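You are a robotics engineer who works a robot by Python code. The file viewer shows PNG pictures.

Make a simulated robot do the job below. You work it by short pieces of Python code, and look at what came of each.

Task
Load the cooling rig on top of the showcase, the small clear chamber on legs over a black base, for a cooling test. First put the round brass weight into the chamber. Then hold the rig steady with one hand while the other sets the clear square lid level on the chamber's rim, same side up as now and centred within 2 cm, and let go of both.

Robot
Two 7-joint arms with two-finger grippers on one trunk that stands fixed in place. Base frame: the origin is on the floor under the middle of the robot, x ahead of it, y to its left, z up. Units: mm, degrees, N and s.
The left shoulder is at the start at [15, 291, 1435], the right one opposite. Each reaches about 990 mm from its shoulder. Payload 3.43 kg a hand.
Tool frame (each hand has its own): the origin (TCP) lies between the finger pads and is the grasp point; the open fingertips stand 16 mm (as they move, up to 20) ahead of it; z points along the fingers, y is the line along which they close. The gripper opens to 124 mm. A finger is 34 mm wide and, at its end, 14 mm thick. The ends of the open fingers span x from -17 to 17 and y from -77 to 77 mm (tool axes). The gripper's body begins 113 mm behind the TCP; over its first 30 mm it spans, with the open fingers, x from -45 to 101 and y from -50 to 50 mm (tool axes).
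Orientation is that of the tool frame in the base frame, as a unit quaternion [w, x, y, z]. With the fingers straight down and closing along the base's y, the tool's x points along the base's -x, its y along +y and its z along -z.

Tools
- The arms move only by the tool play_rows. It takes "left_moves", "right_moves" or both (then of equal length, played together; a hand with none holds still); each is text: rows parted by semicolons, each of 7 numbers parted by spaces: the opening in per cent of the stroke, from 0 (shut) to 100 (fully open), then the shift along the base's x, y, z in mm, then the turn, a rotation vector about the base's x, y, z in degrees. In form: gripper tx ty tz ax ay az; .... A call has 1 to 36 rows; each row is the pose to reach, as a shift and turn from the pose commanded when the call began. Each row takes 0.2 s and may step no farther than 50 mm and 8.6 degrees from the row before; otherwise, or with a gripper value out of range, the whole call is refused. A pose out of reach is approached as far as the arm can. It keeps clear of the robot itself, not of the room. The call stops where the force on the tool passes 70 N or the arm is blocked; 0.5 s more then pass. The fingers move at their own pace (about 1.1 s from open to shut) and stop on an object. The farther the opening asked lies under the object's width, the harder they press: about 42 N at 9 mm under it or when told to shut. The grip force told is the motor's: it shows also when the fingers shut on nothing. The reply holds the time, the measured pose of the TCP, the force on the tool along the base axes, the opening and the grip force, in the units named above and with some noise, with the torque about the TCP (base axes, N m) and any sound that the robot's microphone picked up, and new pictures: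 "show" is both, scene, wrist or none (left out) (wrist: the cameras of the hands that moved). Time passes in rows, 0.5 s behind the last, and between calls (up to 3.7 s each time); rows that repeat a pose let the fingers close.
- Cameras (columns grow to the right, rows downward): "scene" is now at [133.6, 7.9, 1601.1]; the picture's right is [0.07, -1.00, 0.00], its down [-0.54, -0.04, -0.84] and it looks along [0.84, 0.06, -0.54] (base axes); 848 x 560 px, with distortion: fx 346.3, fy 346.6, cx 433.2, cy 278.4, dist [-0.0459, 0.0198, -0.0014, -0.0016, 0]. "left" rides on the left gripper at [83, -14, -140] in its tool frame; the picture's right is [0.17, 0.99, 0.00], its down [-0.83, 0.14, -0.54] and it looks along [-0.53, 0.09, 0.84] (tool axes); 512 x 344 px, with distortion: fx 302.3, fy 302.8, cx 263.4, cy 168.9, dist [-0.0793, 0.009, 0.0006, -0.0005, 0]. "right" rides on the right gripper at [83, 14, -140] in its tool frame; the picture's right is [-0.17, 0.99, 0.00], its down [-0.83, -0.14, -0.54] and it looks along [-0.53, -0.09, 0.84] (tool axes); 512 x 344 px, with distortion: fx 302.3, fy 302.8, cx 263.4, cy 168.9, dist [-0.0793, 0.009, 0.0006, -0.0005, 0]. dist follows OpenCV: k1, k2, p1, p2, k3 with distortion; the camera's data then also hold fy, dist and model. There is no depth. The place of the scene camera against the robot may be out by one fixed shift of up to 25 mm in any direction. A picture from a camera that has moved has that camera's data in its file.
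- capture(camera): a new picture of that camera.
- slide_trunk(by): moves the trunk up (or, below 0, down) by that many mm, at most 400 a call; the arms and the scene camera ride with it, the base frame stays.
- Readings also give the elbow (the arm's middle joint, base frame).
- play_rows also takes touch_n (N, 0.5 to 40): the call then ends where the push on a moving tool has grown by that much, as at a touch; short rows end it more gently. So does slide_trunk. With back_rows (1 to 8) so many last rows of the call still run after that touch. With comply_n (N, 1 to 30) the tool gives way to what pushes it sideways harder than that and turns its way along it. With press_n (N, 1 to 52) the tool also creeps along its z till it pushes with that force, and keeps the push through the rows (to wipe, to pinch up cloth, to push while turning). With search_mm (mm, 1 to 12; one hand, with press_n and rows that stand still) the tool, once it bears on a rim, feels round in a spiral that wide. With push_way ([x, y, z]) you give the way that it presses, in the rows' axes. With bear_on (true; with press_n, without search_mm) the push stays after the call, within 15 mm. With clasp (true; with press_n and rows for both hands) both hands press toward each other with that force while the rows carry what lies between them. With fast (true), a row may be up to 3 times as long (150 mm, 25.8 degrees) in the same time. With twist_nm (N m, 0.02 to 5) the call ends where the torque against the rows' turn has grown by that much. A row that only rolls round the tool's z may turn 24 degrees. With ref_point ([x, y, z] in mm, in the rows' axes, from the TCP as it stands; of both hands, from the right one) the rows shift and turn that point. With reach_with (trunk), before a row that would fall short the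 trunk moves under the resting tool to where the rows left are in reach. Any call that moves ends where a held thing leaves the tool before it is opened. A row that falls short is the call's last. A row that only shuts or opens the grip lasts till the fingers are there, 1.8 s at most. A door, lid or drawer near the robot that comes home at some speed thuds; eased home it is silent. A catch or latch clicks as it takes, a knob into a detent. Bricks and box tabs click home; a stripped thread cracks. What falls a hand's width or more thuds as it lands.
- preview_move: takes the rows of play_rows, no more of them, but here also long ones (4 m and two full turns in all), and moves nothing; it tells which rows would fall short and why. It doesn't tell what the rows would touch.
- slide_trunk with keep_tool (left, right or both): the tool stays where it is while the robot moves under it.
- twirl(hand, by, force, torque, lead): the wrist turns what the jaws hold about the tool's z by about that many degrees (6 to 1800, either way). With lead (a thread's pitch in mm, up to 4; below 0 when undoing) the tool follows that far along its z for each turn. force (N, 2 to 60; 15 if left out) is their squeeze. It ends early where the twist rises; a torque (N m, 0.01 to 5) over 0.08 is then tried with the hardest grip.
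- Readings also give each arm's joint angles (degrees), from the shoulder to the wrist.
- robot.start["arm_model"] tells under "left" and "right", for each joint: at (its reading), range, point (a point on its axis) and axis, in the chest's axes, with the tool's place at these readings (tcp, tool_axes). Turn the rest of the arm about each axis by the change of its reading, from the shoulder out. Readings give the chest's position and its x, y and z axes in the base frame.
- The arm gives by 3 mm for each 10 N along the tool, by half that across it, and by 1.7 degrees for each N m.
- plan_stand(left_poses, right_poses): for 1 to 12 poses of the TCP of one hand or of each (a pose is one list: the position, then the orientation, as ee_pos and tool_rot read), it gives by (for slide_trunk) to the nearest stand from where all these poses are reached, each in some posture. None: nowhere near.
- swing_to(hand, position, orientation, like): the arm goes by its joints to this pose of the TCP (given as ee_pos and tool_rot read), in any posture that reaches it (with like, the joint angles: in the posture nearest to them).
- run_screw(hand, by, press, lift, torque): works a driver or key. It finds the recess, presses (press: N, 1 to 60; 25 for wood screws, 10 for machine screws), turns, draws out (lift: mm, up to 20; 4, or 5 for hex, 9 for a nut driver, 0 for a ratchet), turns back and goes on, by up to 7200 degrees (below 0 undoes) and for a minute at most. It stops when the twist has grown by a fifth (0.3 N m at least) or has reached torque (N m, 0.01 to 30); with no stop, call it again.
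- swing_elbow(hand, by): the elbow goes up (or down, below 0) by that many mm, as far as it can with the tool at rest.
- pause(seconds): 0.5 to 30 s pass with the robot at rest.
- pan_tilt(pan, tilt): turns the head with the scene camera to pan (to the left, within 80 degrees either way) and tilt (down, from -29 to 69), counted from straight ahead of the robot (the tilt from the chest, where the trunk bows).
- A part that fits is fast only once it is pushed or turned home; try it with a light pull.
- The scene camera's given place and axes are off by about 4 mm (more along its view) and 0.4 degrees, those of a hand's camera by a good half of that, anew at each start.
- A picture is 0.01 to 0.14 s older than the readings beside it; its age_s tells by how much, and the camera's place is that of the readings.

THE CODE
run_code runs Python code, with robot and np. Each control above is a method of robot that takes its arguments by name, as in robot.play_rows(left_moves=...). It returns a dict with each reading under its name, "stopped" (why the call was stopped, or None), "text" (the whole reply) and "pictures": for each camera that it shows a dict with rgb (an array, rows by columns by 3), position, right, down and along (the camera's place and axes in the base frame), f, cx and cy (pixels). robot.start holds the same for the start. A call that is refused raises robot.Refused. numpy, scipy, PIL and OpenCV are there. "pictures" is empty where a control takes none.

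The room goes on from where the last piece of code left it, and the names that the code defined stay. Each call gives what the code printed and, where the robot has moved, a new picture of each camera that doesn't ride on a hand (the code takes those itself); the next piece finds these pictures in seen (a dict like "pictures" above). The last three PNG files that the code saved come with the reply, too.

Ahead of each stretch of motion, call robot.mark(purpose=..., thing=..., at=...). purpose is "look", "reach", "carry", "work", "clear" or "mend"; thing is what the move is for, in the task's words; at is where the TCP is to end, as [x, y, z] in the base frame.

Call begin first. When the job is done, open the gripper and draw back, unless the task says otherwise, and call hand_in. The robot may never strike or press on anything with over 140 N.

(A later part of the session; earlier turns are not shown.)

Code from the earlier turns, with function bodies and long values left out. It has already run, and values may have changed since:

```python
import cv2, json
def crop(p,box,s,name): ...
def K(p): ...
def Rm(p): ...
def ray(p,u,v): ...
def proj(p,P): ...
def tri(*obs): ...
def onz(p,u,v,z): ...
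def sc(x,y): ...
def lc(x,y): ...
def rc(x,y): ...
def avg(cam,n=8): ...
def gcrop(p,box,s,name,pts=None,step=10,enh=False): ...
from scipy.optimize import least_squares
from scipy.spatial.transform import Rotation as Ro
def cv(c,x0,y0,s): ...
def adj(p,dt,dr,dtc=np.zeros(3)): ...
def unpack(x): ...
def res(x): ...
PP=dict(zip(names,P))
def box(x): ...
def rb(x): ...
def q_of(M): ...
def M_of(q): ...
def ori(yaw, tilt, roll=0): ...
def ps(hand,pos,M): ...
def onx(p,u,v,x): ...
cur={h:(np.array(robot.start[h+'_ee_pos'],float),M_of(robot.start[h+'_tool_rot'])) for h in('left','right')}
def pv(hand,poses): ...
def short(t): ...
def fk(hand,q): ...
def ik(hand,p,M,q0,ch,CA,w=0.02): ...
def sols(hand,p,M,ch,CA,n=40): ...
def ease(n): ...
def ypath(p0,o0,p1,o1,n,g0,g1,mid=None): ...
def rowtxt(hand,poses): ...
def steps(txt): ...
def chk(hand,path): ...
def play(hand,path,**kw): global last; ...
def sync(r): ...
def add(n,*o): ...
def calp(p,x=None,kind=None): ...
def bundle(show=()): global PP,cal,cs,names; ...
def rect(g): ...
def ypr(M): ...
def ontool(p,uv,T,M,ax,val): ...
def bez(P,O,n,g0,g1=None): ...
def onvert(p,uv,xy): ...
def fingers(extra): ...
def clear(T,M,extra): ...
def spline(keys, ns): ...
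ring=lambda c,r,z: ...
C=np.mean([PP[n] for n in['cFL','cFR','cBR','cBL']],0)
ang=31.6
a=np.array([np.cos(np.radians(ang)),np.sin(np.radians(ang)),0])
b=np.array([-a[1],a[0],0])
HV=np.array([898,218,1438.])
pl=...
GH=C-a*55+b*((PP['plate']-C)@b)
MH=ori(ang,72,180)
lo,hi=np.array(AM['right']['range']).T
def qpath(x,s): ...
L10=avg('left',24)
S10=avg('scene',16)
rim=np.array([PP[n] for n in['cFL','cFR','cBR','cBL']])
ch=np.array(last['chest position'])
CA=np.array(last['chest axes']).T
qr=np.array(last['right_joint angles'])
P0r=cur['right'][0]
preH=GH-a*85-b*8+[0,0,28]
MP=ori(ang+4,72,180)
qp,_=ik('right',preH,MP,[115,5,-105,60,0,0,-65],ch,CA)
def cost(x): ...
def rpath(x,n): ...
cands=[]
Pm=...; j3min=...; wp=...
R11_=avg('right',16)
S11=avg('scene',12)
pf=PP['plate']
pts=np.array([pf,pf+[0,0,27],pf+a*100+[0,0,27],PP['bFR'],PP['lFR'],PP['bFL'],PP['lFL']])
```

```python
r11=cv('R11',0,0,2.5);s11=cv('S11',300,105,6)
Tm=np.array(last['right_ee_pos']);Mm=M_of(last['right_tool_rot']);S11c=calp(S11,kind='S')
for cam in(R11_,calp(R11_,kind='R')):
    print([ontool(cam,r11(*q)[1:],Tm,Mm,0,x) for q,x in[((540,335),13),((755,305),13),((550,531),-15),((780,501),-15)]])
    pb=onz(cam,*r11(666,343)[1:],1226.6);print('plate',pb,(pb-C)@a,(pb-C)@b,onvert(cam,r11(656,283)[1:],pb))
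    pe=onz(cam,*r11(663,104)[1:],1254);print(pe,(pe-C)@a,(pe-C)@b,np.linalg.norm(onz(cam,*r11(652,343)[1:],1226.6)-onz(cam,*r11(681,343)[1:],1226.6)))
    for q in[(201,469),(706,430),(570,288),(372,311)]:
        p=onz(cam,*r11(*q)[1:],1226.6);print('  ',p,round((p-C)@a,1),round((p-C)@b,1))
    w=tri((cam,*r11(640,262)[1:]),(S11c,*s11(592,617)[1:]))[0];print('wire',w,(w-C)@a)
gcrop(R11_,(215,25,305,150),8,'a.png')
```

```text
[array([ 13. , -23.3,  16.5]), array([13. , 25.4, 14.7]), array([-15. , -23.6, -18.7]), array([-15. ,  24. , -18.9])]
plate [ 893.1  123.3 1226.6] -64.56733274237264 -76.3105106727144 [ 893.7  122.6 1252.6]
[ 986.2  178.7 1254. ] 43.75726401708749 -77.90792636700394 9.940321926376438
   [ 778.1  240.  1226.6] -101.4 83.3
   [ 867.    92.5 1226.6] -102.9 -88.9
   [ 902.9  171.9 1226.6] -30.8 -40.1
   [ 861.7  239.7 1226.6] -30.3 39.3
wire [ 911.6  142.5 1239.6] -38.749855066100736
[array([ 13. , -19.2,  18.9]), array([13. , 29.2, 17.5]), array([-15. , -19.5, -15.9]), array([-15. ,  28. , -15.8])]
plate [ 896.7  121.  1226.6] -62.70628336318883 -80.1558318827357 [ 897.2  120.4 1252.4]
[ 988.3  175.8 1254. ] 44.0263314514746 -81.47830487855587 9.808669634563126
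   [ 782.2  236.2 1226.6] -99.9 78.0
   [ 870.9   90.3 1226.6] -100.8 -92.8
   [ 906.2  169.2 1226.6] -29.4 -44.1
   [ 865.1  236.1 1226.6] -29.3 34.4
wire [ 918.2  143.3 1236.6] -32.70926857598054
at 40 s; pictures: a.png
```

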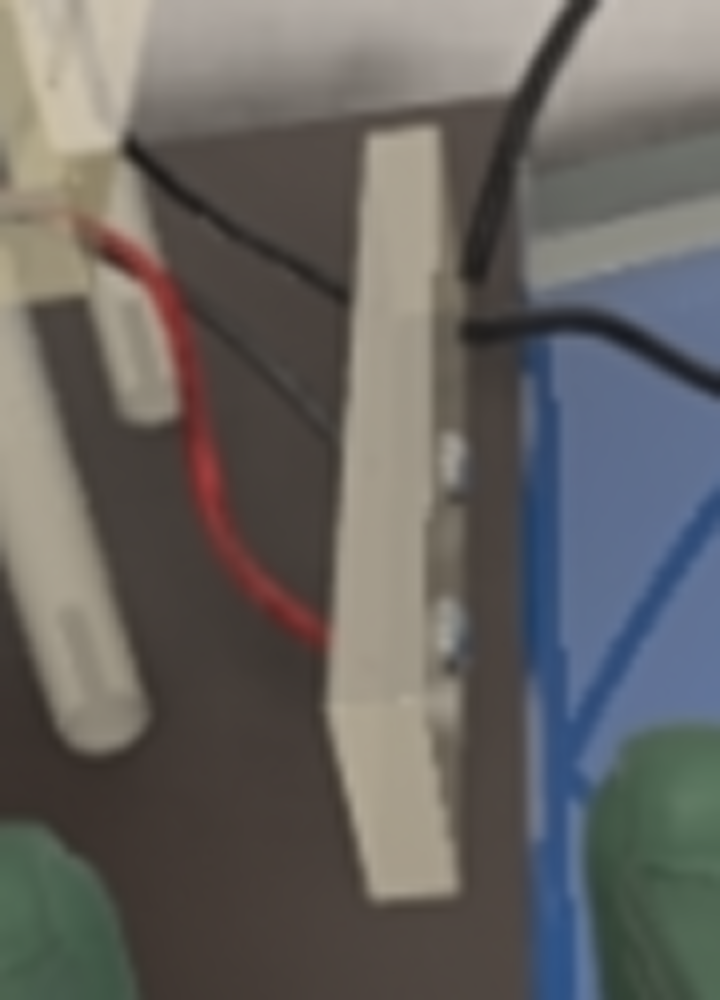

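```python
GH=C-a*62-b*76.5;GH[2]=1251.5
off=np.array(last['right_ee_pos'])-cur['right'][0];print(off)
path=bez([cur['right'][0],GH-a*40+[0,0,6],GH],[(ang+4,72,180),(ang,72,180),(ang,72,180)],7,26,22)
t=robot.preview_move(right_moves=rowtxt('right',path))['text'];print(t)
if t.startswith('every'):
    r=play('right',path)
    R12=avg('right',8);S12=avg('scene',8)
    gcrop(R12,(150,50,370,250),5,'a.png')
    gcrop(S12,(300,105,480,265),6,'b.png',proj(calp(S12,kind='S'),pts))
```

```text
[0.20387485 0.98660366 1.6       ]
every row is in reach
clock: 42.1
left_ee_pos: [898.3, 217.7, 1438.0]
left_tool_rot: [-0.107, 0.846, 0.184, 0.489]
left_wrist_force: [0.0, 0.4, 0.1]
left_moment: [0.0, -0.04, -0.02]
left_finger_gap: 25.1
left_finger_force: 36.8
left_joint angles: [133.6, -4.3, -88.8, 20.5, -66.7, -34.3, -53.3]
left_elbow: [404.8, 228.6, 1511.1]
right_ee_pos: [896.5, 125.5, 1252.7]
right_tool_rot: [-0.162, 0.777, 0.222, 0.566]
right_wrist_force: [0.0, 0.5, 0.5]
right_moment: [-0.02, 0.02, 0.0]
right_finger_gap: 28.9
right_finger_force: 0.1
right_joint angles: [120.7, -6.6, -120.9, 46.0, -9.7, -9.8, -55.0]
right_elbow: [433.2, -219.2, 1412.9]
right joints allow a turn about the tool's z of: [260.0, 0.0]
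trunk travel left (down, up): [-515.0, 76.0]
chest position: [38.3, 0.3, 1372.1]
chest axes: [[0.9347, 0.0, -0.3554], [0.0, 1.0, 0.0], [0.3554, 0.0, 0.9347]]
head pan, tilt: [4.0, 33.0]
at 42 s; pictures: scene, a.png, b.png
```

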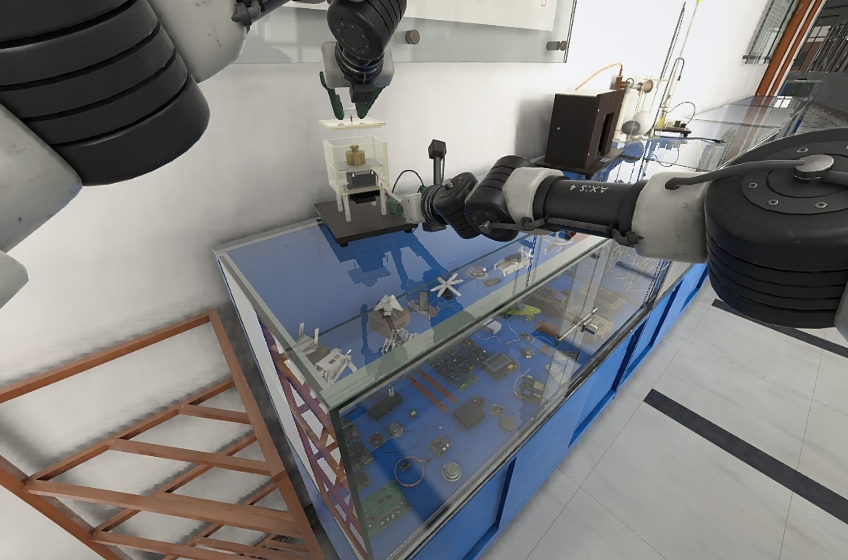

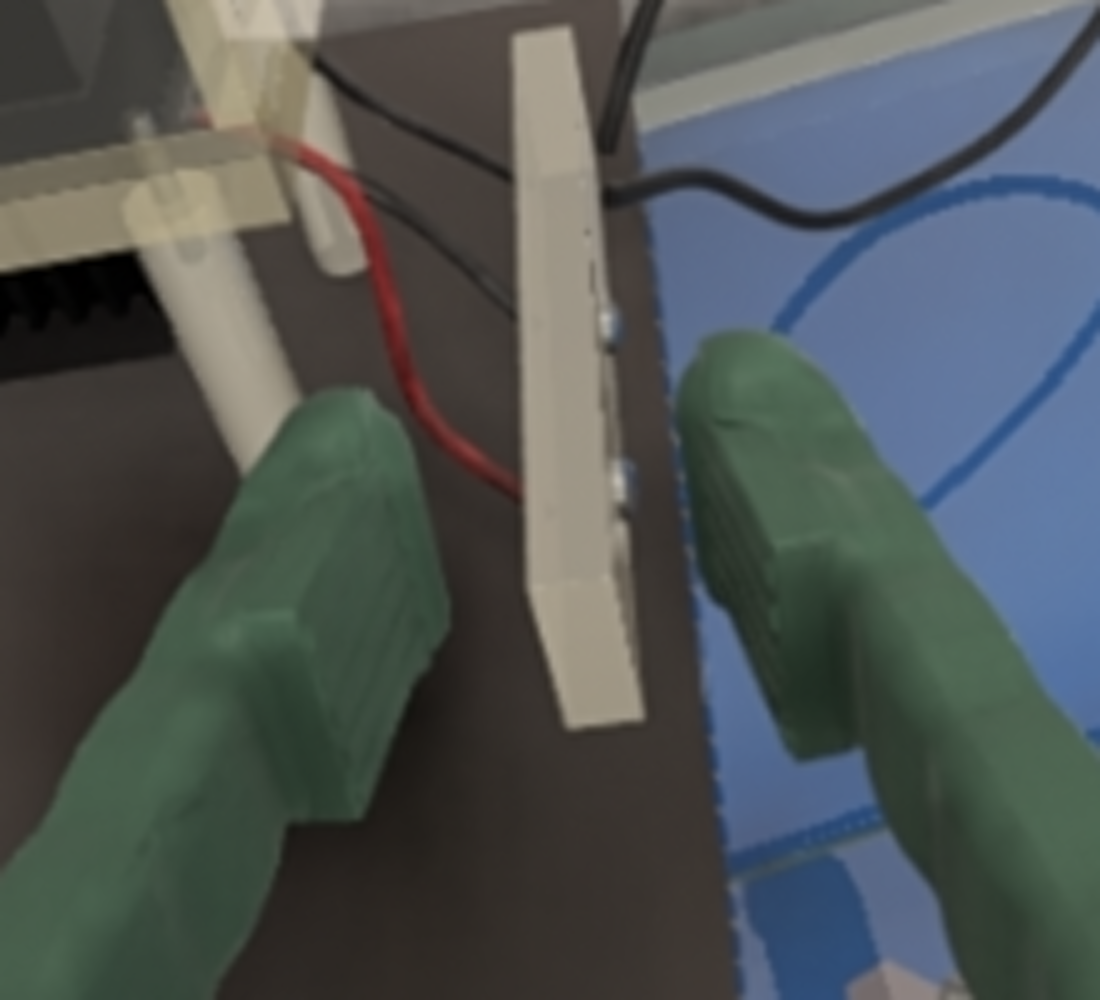

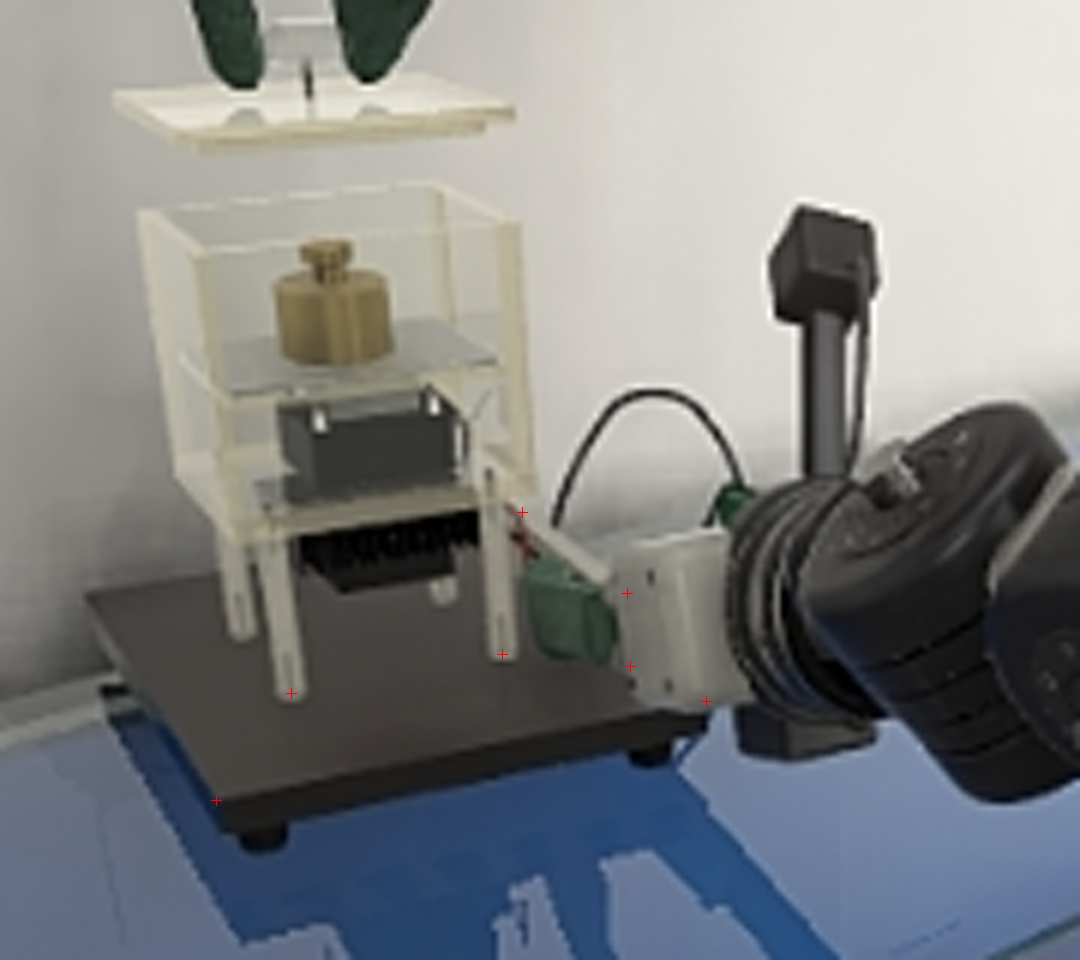

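```python
GH2=GH-b*0.7
robot.mark(purpose='work',thing='cooling rig',at=GH2.tolist())
r=play('right',[(15,GH2,MH),(9,GH2,MH),(0,GH2,MH),(0,GH2,MH)])
R13=avg('right',4);S13=avg('scene',32);L13=avg('left',32)
gcrop(R13,(150,50,370,250),4,'a.png')
gcrop(S13,(312,100,397,175),14,'b.png',enh=True)
gcrop(L13,(150,80,370,270),5.5,'c.png',enh=True)
```

```text
clock: 43.7
left_ee_pos: [898.4, 217.7, 1437.9]
left_tool_rot: [-0.106, 0.846, 0.184, 0.488]
left_wrist_force: [1.1, 0.4, -1.1]
left_mean force: [0.12, -0.15, -0.5]
left_moment: [-0.01, -0.01, 0.02]
left_finger_gap: 25.1
left_finger_force: 37.0
left_joint angles: [133.6, -4.3, -88.8, 20.5, -66.6, -34.3, -53.3]
left_elbow: [404.8, 228.6, 1511.1]
right_ee_pos: [895.9, 124.8, 1253.7]
right_tool_rot: [-0.16, 0.778, 0.22, 0.567]
right_wrist_force: [0.8, 0.2, 0.3]
right_mean force: [0.38, -0.1, -0.05]
right_moment: [-0.04, 0.01, -0.02]
right_finger_gap: 8.6
right_finger_force: 42.1
right_joint angles: [120.7, -6.6, -120.9, 46.0, -9.9, -10.1, -54.9]
right_elbow: [433.2, -219.2, 1412.9]
right joints allow a turn about the tool's z of: [260.0, -10.0]
trunk travel left (down, up): [-515.0, 76.0]
chest position: [38.4, 0.3, 1372.1]
chest axes: [[0.9347, 0.0, -0.3554], [0.0, 1.0, 0.0], [0.3554, 0.0, 0.9347]]
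head pan, tilt: [4.0, 33.0]
at 44 s; pictures: scene, a.png, b.png, c.png
```

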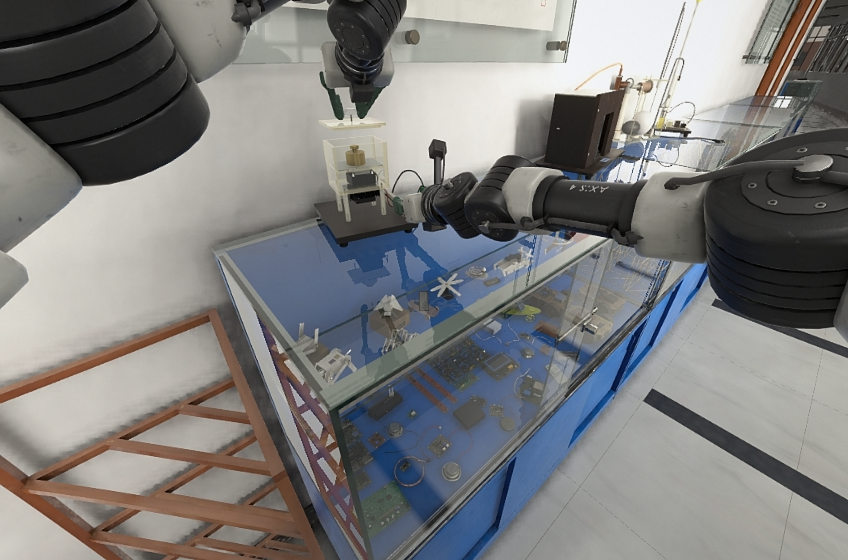

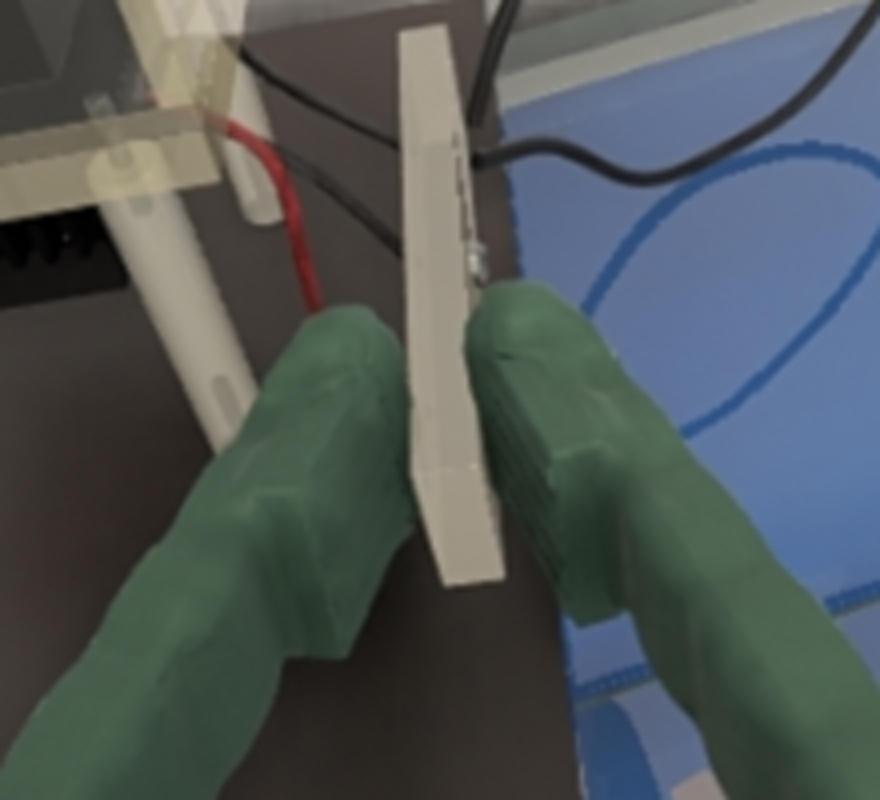

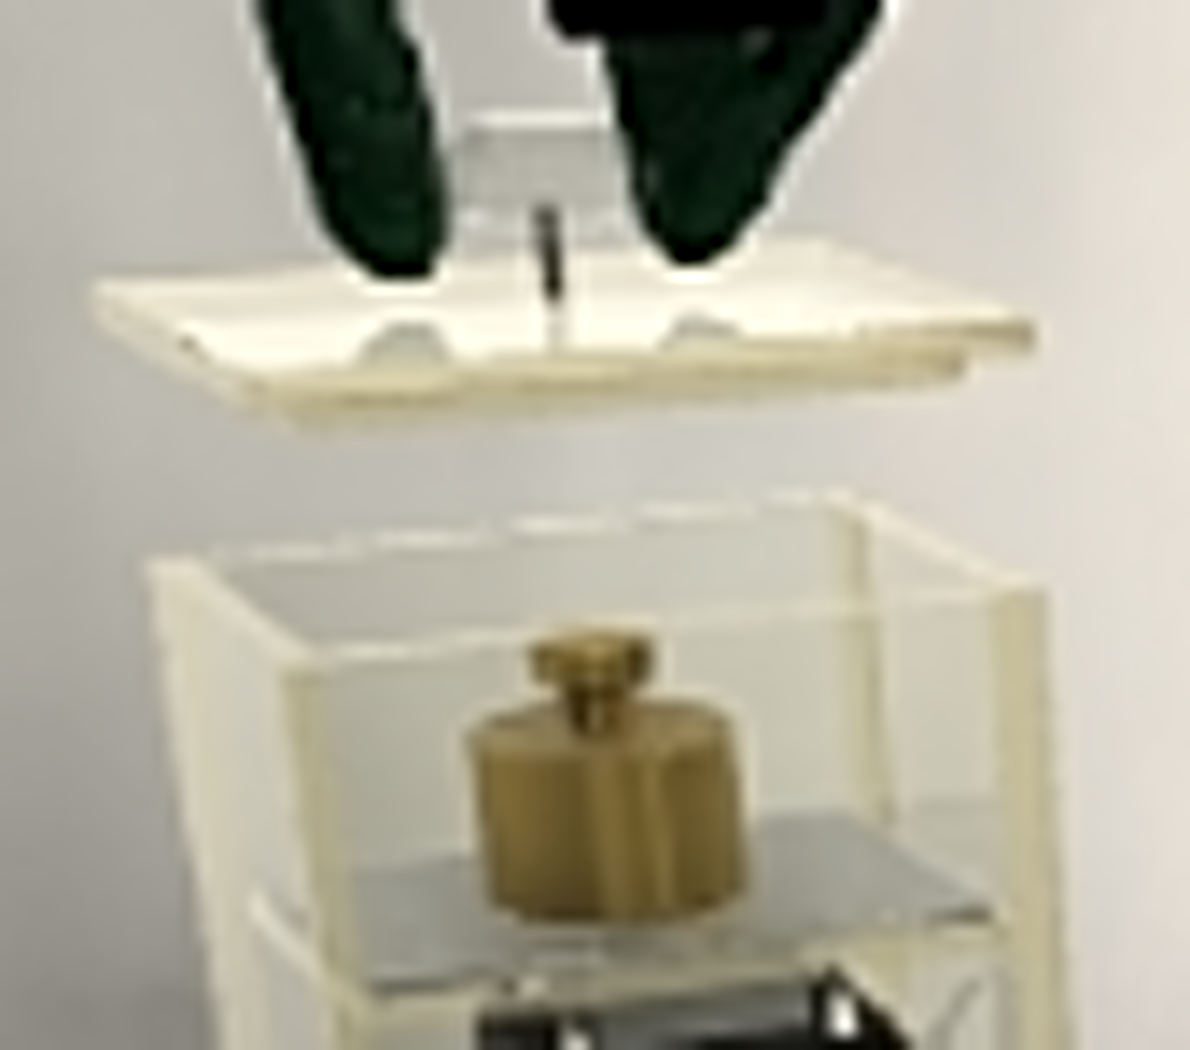

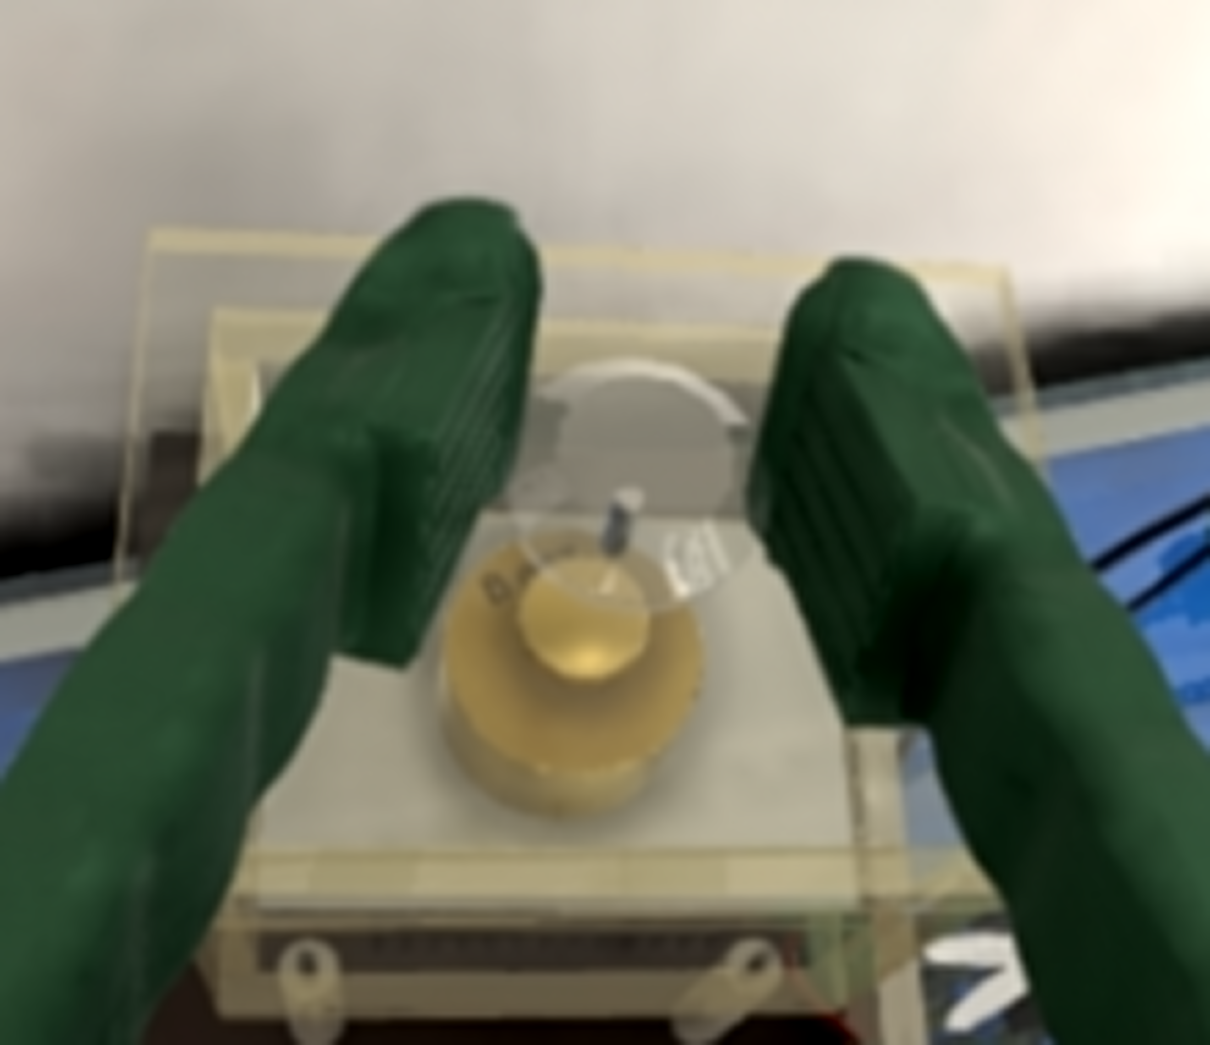

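```python
l13=cv('L',150,80,5.5);s13=cv('S',312,100,14)
Lc_=calp(L13,kind='L');Sc_=calp(S13,kind='S')
ab=lambda p:np.round([(p-C)@a,(p-C)@b,p[2]],1)
print('lid BL',ab(tri((Lc_,*l13(148,230)[1:]),(Sc_,*s13(88,285)[1:]))[0]),'BR',ab(tri((Lc_,*l13(1008,268)[1:]),(Sc_,*s13(832,240)[1:]))[0]))
zl=1412.7
print('lid L',[ab(onz(Lc_,*l13(*q)[1:],zl)) for q in[(148,230),(1008,268),(113,570),(1043,450),(260,907),(980,905),(612,548)]])
print('step',[ab(onz(Lc_,*l13(*q)[1:],zl-5)) for q in[(214,309),(780,323),(270,848),(950,848)]])
print('rim L',[ab(onz(Lc_,*l13(*q)[1:],C[2])) for q in[(250,360),(560,372),(745,381),(300,897),(850,897),(940,850)]])
def ona(p,uv,av):
    o,d=ray(p,*uv);return ab(o+d*(av-(o-C)@a)/(d@a))
print('rim S',[ona(Sc_,s13(*q)[1:],av) for q,av in[((143,563),40),((850,494),40),((1045,586),-40),((280,666),-40)]])
print('lid S',[ona(Sc_,s13(*q)[1:],av-11.5) for q,av in[((88,285),39.6),((832,240),39.6),((1035,318),-39.6),((235,378),-39.6),((553,298),0),((1035,348),-39.6),((968,378),-32.5),((295,432),-32.5)]])
print('knob top',ona(Sc_,s13(590,632)[1:],2),ab(np.array(last['left_ee_pos'])),ab(cur['left'][0]))
```

```text
lid BL [  28.7   56.  1413.7] BR [  30.3  -49.8 1412.4]
lid L [array([  29.1,   55.5, 1412.7]), array([  30.1,  -49.5, 1412.7]), array([ -14.1,   55.1, 1412.7]), array([   4.3,  -50. , 1412.7]), array([ -49.3,   37.9, 1412.7]), array([ -49.3,  -35. , 1412.7]), array([ -10. ,    2.1, 1412.7])]
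step [array([  21.8,   47.7, 1407.7]), array([  23.5,  -20.6, 1407.7]), array([ -42.2,   37.5, 1407.7]), array([ -42.1,  -34.2, 1407.7])]
rim L [array([  33.5,   46.1, 1376.7]), array([  33.5,    3.2, 1376.7]), array([  33.4,  -23.4, 1376.7]), array([ -40.1,   35.7, 1376.7]), array([ -40.3,  -31.7, 1376.7]), array([ -34.4,  -44. , 1376.7])]
rim S [array([  40. ,   53. , 1375.7]), array([  40. ,  -52.6, 1375.8]), array([ -40. ,  -52.8, 1376.2]), array([ -40. ,   53. , 1376.2])]
lid S [array([  28.1,   56.8, 1414. ]), array([  28.1,  -49.2, 1412.8]), array([ -51.1,  -49.8, 1412.3]), array([ -51.1,   55.8, 1412.9]), array([ -11.5,    3.7, 1413.5]), array([ -51.1,  -49.5, 1408.6]), array([ -44. ,  -42.4, 1404.5]), array([ -44. ,   47.8, 1404.9])]
knob top [   2.     0.1 1367.8] [ -10.6    1.3 1437.9] [ -10.8    1.8 1438. ]
at 44 s; pictures: none, as the robot has not moved
```

```python
T=cur['left'][0];T1=T+a*9.5-b*3.0;T1[2]=1413.5
path=bez([T,[T1[0],T1[1],1430],T1],[(24,60,180),(23.7,60,180)],5,12)
t=robot.preview_move(left_moves=rowtxt('left',path+[(12,T1-[0,0,12],path[-1][2])]))['text'];print(t)
if t.startswith('every'):
    robot.mark(purpose='carry',thing='clear square lid',at=[float(T1[0]),float(T1[1]),1405])
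    r=play('left',path)
    S14=avg('scene',32);L14=avg('left',32)
    gcrop(S14,(312,100,397,175),14,'a.png',enh=True)
    gcrop(L14,(150,80,370,270),5.5,'b.png',enh=True)
```

```text
every row is in reach
clock: 45.1
left_ee_pos: [906.9, 219.7, 1412.3]
left_tool_rot: [-0.103, 0.845, 0.181, 0.492]
left_wrist_force: [-0.2, 0.7, -0.2]
left_moment: [-0.01, 0.0, 0.0]
left_finger_gap: 25.1
left_finger_force: 37.2
left_joint angles: [131.4, -2.2, -90.1, 24.4, -64.7, -34.7, -51.7]
left_elbow: [414.8, 245.6, 1498.8]
right_ee_pos: [895.9, 124.8, 1253.7]
right_tool_rot: [-0.16, 0.778, 0.22, 0.567]
right_wrist_force: [-0.5, 0.3, 0.1]
right_moment: [0.15, -0.17, 0.0]
right_finger_gap: 8.6
right_finger_force: 42.1
right_joint angles: [120.7, -6.7, -120.9, 45.9, -9.9, -10.1, -54.9]
right_elbow: [433.2, -219.2, 1412.9]
left joints allow a turn about the tool's z of: [60.0, -360.0]
trunk travel left (down, up): [-515.0, 76.0]
chest position: [38.4, -0.1, 1372.1]
chest axes: [[0.9347, 0.0001, -0.3554], [0.0, 1.0, 0.0003], [0.3554, -0.0003, 0.9347]]
head pan, tilt: [4.0, 33.0]
at 45 s; pictures: scene, a.png, b.png
```

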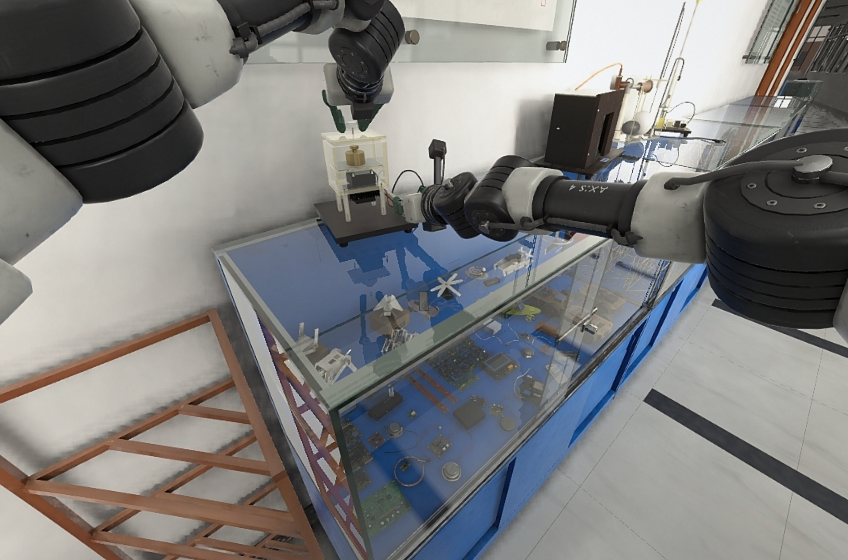

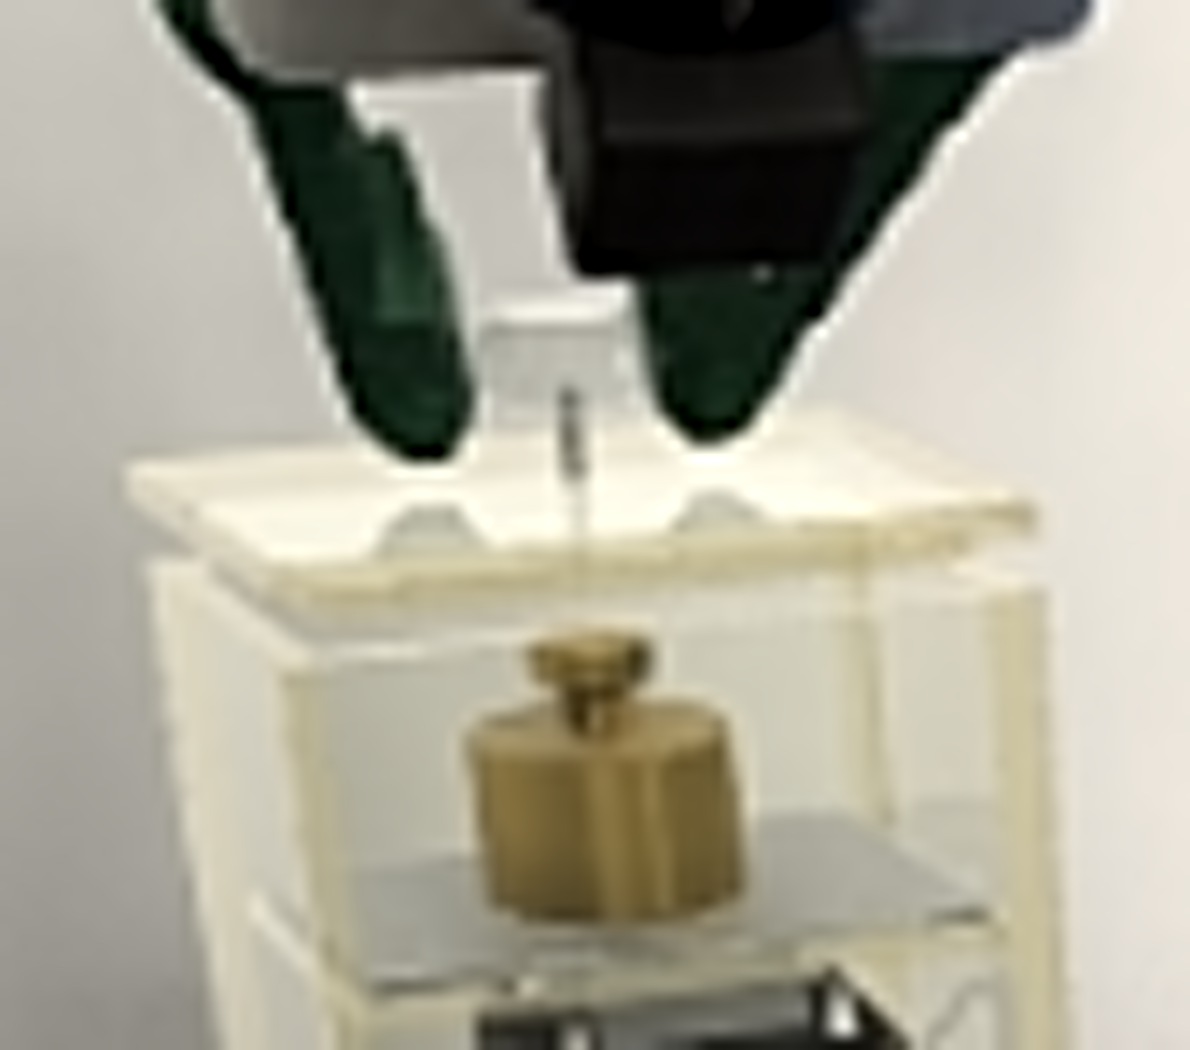

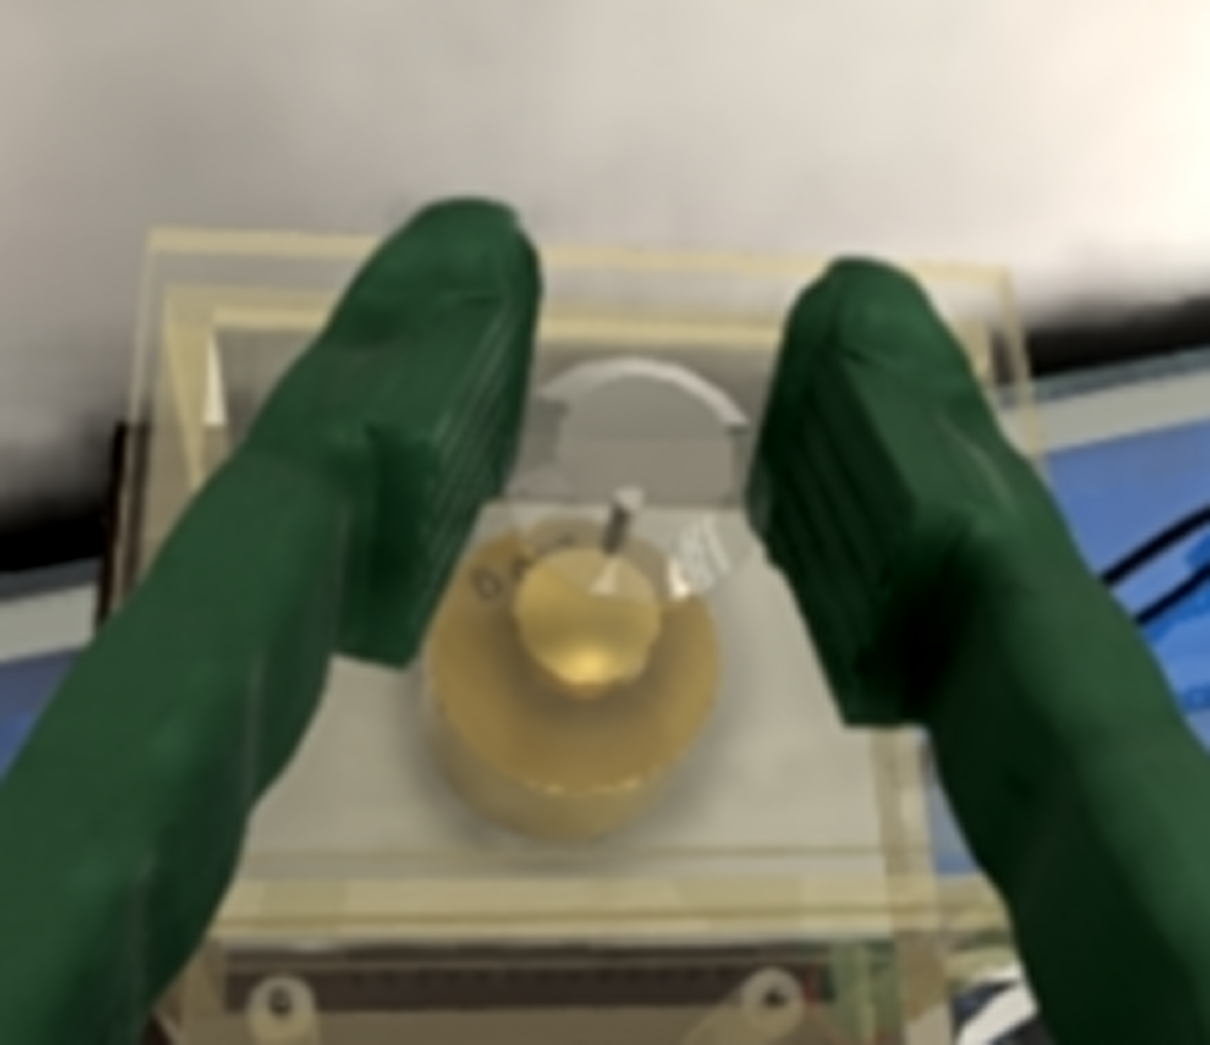

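```python
Lc_=calp(L14,kind='L');Sc_=calp(S14,kind='S')
print('rim S',[ona(Sc_,s13(*q)[1:],av) for q,av in[((143,563),40),((1045,586),-40),((280,666),-40)]])
print('lid S',[ona(Sc_,s13(*q)[1:],av) for q,av in[((122,467),39.6),((838,400),39.6),((1036,494),-39.6),((262,572),-39.6),((575,478),0)]])
zl=1388.2
print('lid L',[ab(onz(Lc_,*l13(*q)[1:],zl)) for q in[(148,230),(1008,268),(260,907),(980,905)]])
print('step',[ab(onz(Lc_,*l13(*q)[1:],zl-4)) for q in[(214,309),(780,323),(270,848),(950,848)]])
print('rim L',[ab(onz(Lc_,*l13(*q)[1:],1376.2)) for q in[(165,286),(212,328),(560,341),(770,348),(560,296),(780,305),(270,878),(860,877),(250,937),(860,931)]])
```

```text
rim S [array([  40. ,   52.6, 1375.7]), array([ -40. ,  -53.2, 1376.2]), array([ -40. ,   52.6, 1376.2])]
lid S [array([  39.6,   53.5, 1388.7]), array([  39.6,  -52.2, 1389.2]), array([ -39.6,  -53. , 1388.2]), array([ -39.6,   53.1, 1387.8]), array([  -0. ,   -0.1, 1388.7])]
lid L [array([  38.6,   52.4, 1388.2]), array([  39.2,  -52.5, 1388.2]), array([ -39.8,   35.5, 1388.2]), array([ -40.5,  -37.1, 1388.2])]
step [array([  30.6,   44.6, 1384.2]), array([  32. ,  -23.2, 1384.2]), array([ -32.9,   35. , 1384.2]), array([ -33.5,  -36.1, 1384.2])]
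rim L [array([  38.9,   51.6, 1376.2]), array([  33. ,   45.5, 1376.2]), array([  33.1,    3. , 1376.2]), array([  33.4,  -24. , 1376.2]), array([  39.9,    2.8, 1376.2]), array([  39.9,  -25.9, 1376.2]), array([ -34. ,   35.3, 1376.2]), array([ -34.4,  -28.3, 1376.2]), array([ -40.1,   37.1, 1376.2]), array([ -40.4,  -27.7, 1376.2])]
at 45 s; pictures: none, as the robot has not moved
```

```python
T=cur['left'][0];M=ori(23.6,60,180)
path=[(12,T+a*0.4-[0,0,d],M) for d in(2.5,5,7,8.5,9.7,10.7,11.7,12.7)]
r=play('left',path,touch_n=3)
S15_=avg('scene',32);L15=avg('left',16)
gcrop(S15_,(312,100,397,175),14,'a.png',enh=True)
gcrop(L15,(150,80,370,270),5.5,'b.png',enh=True)
```

```text
clock: 46.4
left_ee_pos: [907.0, 222.1, 1406.4]
left_tool_rot: [-0.105, 0.846, 0.181, 0.491]
left_wrist_force: [1.0, -0.7, 0.2]
left_moment: [0.1, -0.01, 0.01]
left_finger_gap: 25.1
left_finger_force: 35.7
left_joint angles: [131.0, -1.7, -90.2, 25.7, -64.8, -35.1, -51.0]
left_elbow: [415.8, 248.0, 1497.0]
right_ee_pos: [895.9, 124.8, 1253.7]
right_tool_rot: [-0.16, 0.778, 0.22, 0.567]
right_wrist_force: [1.3, -1.0, 1.1]
right_moment: [-0.01, -0.01, -0.02]
right_finger_gap: 8.6
right_finger_force: 41.6
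right_joint angles: [120.7, -6.6, -120.9, 46.0, -9.9, -10.1, -54.9]
right_elbow: [433.2, -219.2, 1412.9]
left joints allow a turn about the tool's z of: [70.0, -360.0]
trunk travel left (down, up): [-515.0, 76.0]
chest position: [38.3, 0.2, 1372.1]
chest axes: [[0.9347, 0.0, -0.3554], [0.0, 1.0, 0.0001], [0.3554, -0.0001, 0.9347]]
head pan, tilt: [4.0, 33.0]
stopped in row 4 (left hand): the force on the tool changed by as much as was asked; the commanded pose now lies on the row's line, as far along as the tool got
at 46 s; pictures: scene, a.png, b.png
```

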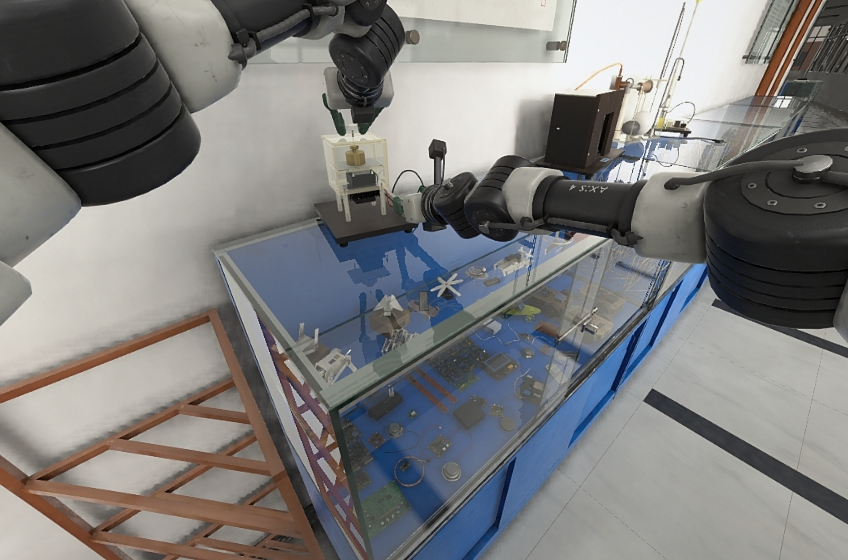

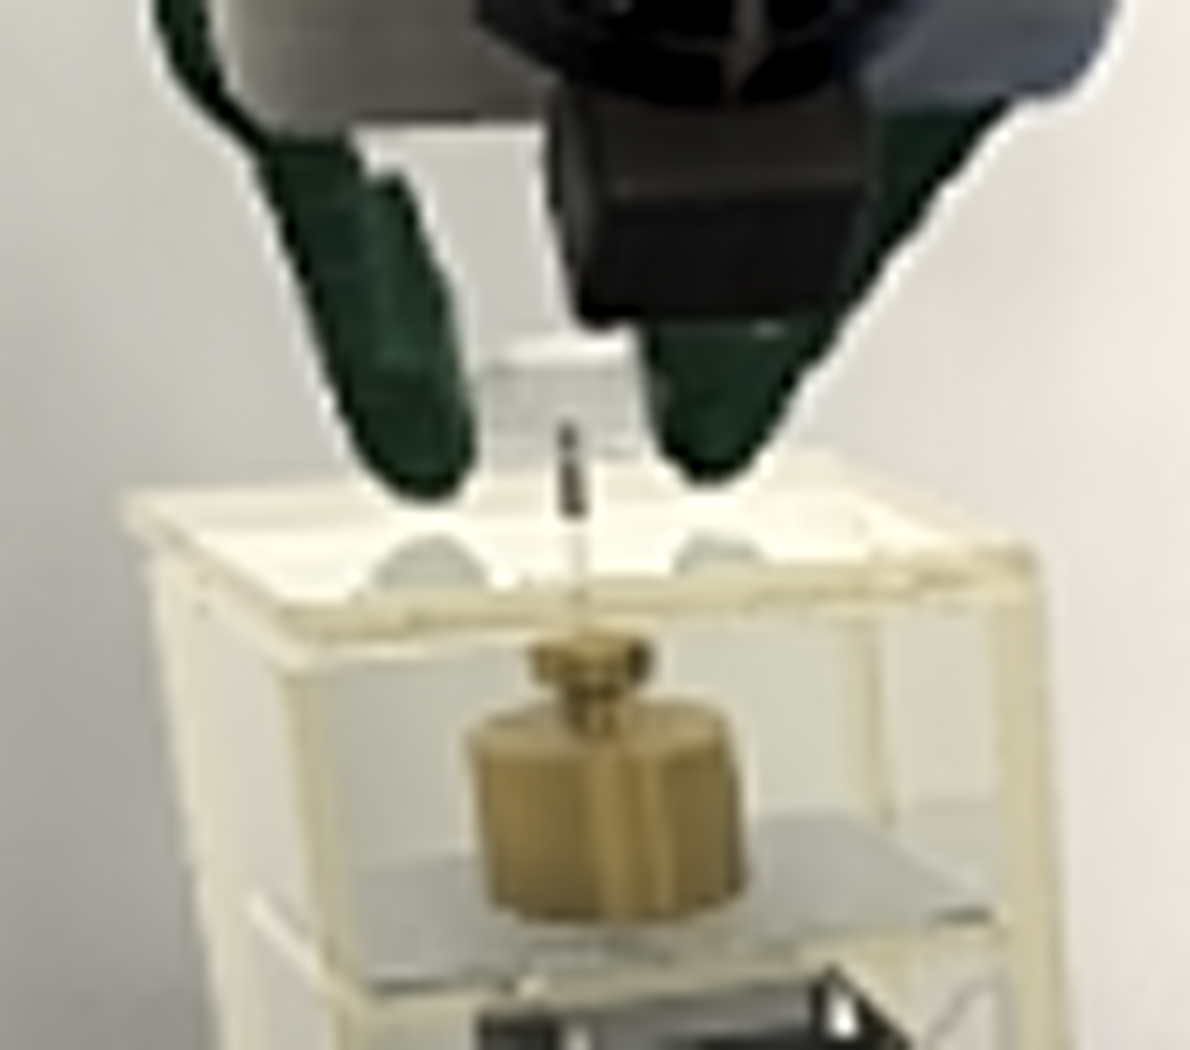

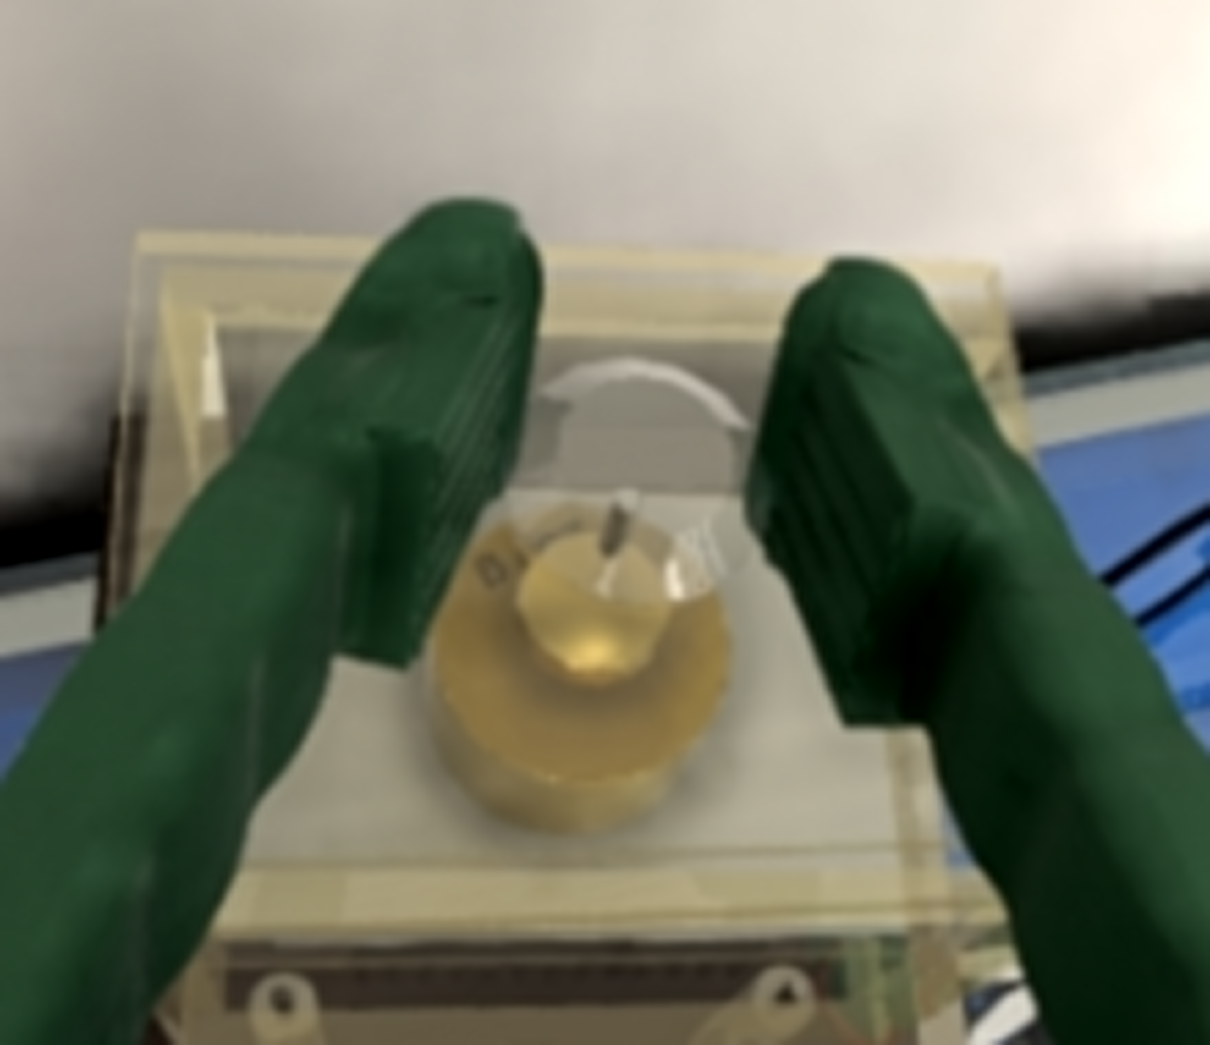

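```python
Lc_=calp(L15,kind='L');Sc_=calp(S15_,kind='S')
print('rim S',[ona(Sc_,s13(*q)[1:],av) for q,av in[((143,563),40),((1045,586),-40),((280,666),-40)]])
print('lid S',[ona(Sc_,s13(*q)[1:],av) for q,av in[((113,497),39.6),((832,450),39.6),((1037,545),-39.6),((268,606),-39.6),((575,517),0)]])
print('lid L',[ab(onz(Lc_,*l13(*q)[1:],z)) for q,z in[((135,234),1384.4),((998,263),1381.5),((260,923),1383),((980,905),1381.5)]])
print('step',[ab(onz(Lc_,*l13(*q)[1:],z)) for q,z in[((202,311),1380.2),((780,320),1378),((270,862),1379),((900,846),1377.5)]])
print('rim L',[ab(onz(Lc_,*l13(*q)[1:],1376.2)) for q in[(158,264),(208,310),(270,872),(860,868),(250,934),(860,928)]])
print(ab(np.array(last['left_ee_pos'])),ypr(cur['left'][1]))
```

```text
rim S [array([  40. ,   52.9, 1375.8]), array([ -40. ,  -52.9, 1376.3]), array([ -40. ,   52.9, 1376.3])]
lid S [array([  39.6,   55.7, 1385. ]), array([  39.6,  -50.3, 1382.4]), array([ -39.6,  -52.3, 1381.7]), array([ -39.6,   53.3, 1383.7]), array([  -0. ,    0.8, 1383.7])]
lid L [array([  38. ,   54.3, 1384.4]), array([  41.5,  -51.2, 1381.5]), array([ -40.5,   36.1, 1383. ]), array([ -39.4,  -36.9, 1381.5])]
step [array([  30.5,   46.5, 1380.2]), array([  33.8,  -22.8, 1378. ]), array([ -33.5,   35.6, 1379. ]), array([ -31.9,  -30.3, 1377.5])]
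rim L [array([  39.5,   52.7, 1376.2]), array([  33.2,   46.3, 1376.2]), array([ -33.9,   35.8, 1376.2]), array([ -34. ,  -26. , 1376.2]), array([ -40.1,   37.5, 1376.2]), array([ -40.4,  -25.3, 1376.2])]
[  -1.     0.6 1406.4] [ 24.14710248  60.25889025 179.99459214]
at 46 s; pictures: none, as the robot has not moved
```

```python
T=cur['left'][0];o=ypr(cur['left'][1]);d=-b*2.0-a*0.6
M=ori(o[0]-1.4,o[1],o[2])
path=[(12,T+d*.6+[0,0,.3],ori(o[0]-.9,o[1],o[2])),(12,T+d+[0,0,0],M)]+[(12,T+d-[0,0,z],M) for z in(.8,1.6,2.4,3.2,4,4.8,5.6,6.4)]
r=play('left',path,touch_n=4)
S16_=avg('scene',32);L16=avg('left',16)
gcrop(S16_,(312,100,397,175),14,'a.png',enh=True)
gcrop(L16,(150,80,370,270),5.5,'b.png',enh=True)
```

```text
clock: 48.9
left_ee_pos: [907.6, 220.5, 1404.3]
left_tool_rot: [-0.097, 0.848, 0.17, 0.492]
left_wrist_force: [-1.2, 1.2, -0.4]
left_moment: [0.07, 0.04, -0.02]
left_finger_gap: 24.8
left_finger_force: 34.9
left_joint angles: [130.9, 0.0, -90.2, 29.1, -64.7, -34.9, -50.3]
left_elbow: [419.9, 258.6, 1499.5]
right_ee_pos: [895.9, 124.8, 1253.7]
right_tool_rot: [-0.16, 0.778, 0.22, 0.567]
right_wrist_force: [-0.2, -0.7, 0.7]
right_moment: [0.15, -0.12, -0.02]
right_finger_gap: 8.6
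right_finger_force: 41.9
right_joint angles: [120.7, -6.6, -120.9, 46.0, -9.9, -10.1, -54.9]
right_elbow: [433.2, -219.2, 1412.9]
left joints allow a turn about the tool's z of: [80.0, -360.0]
trunk travel left (down, up): [-515.0, 76.0]
chest position: [38.2, 0.5, 1372.0]
chest axes: [[0.9347, -0.0001, -0.3555], [0.0, 1.0, -0.0002], [0.3555, 0.0002, 0.9347]]
head pan, tilt: [4.0, 33.0]
stopped in row 10 (left hand): the force on the tool changed by as much as was asked; the commanded pose now lies on the row's line, as far along as the tool got
at 49 s; pictures: scene, a.png, b.png
```

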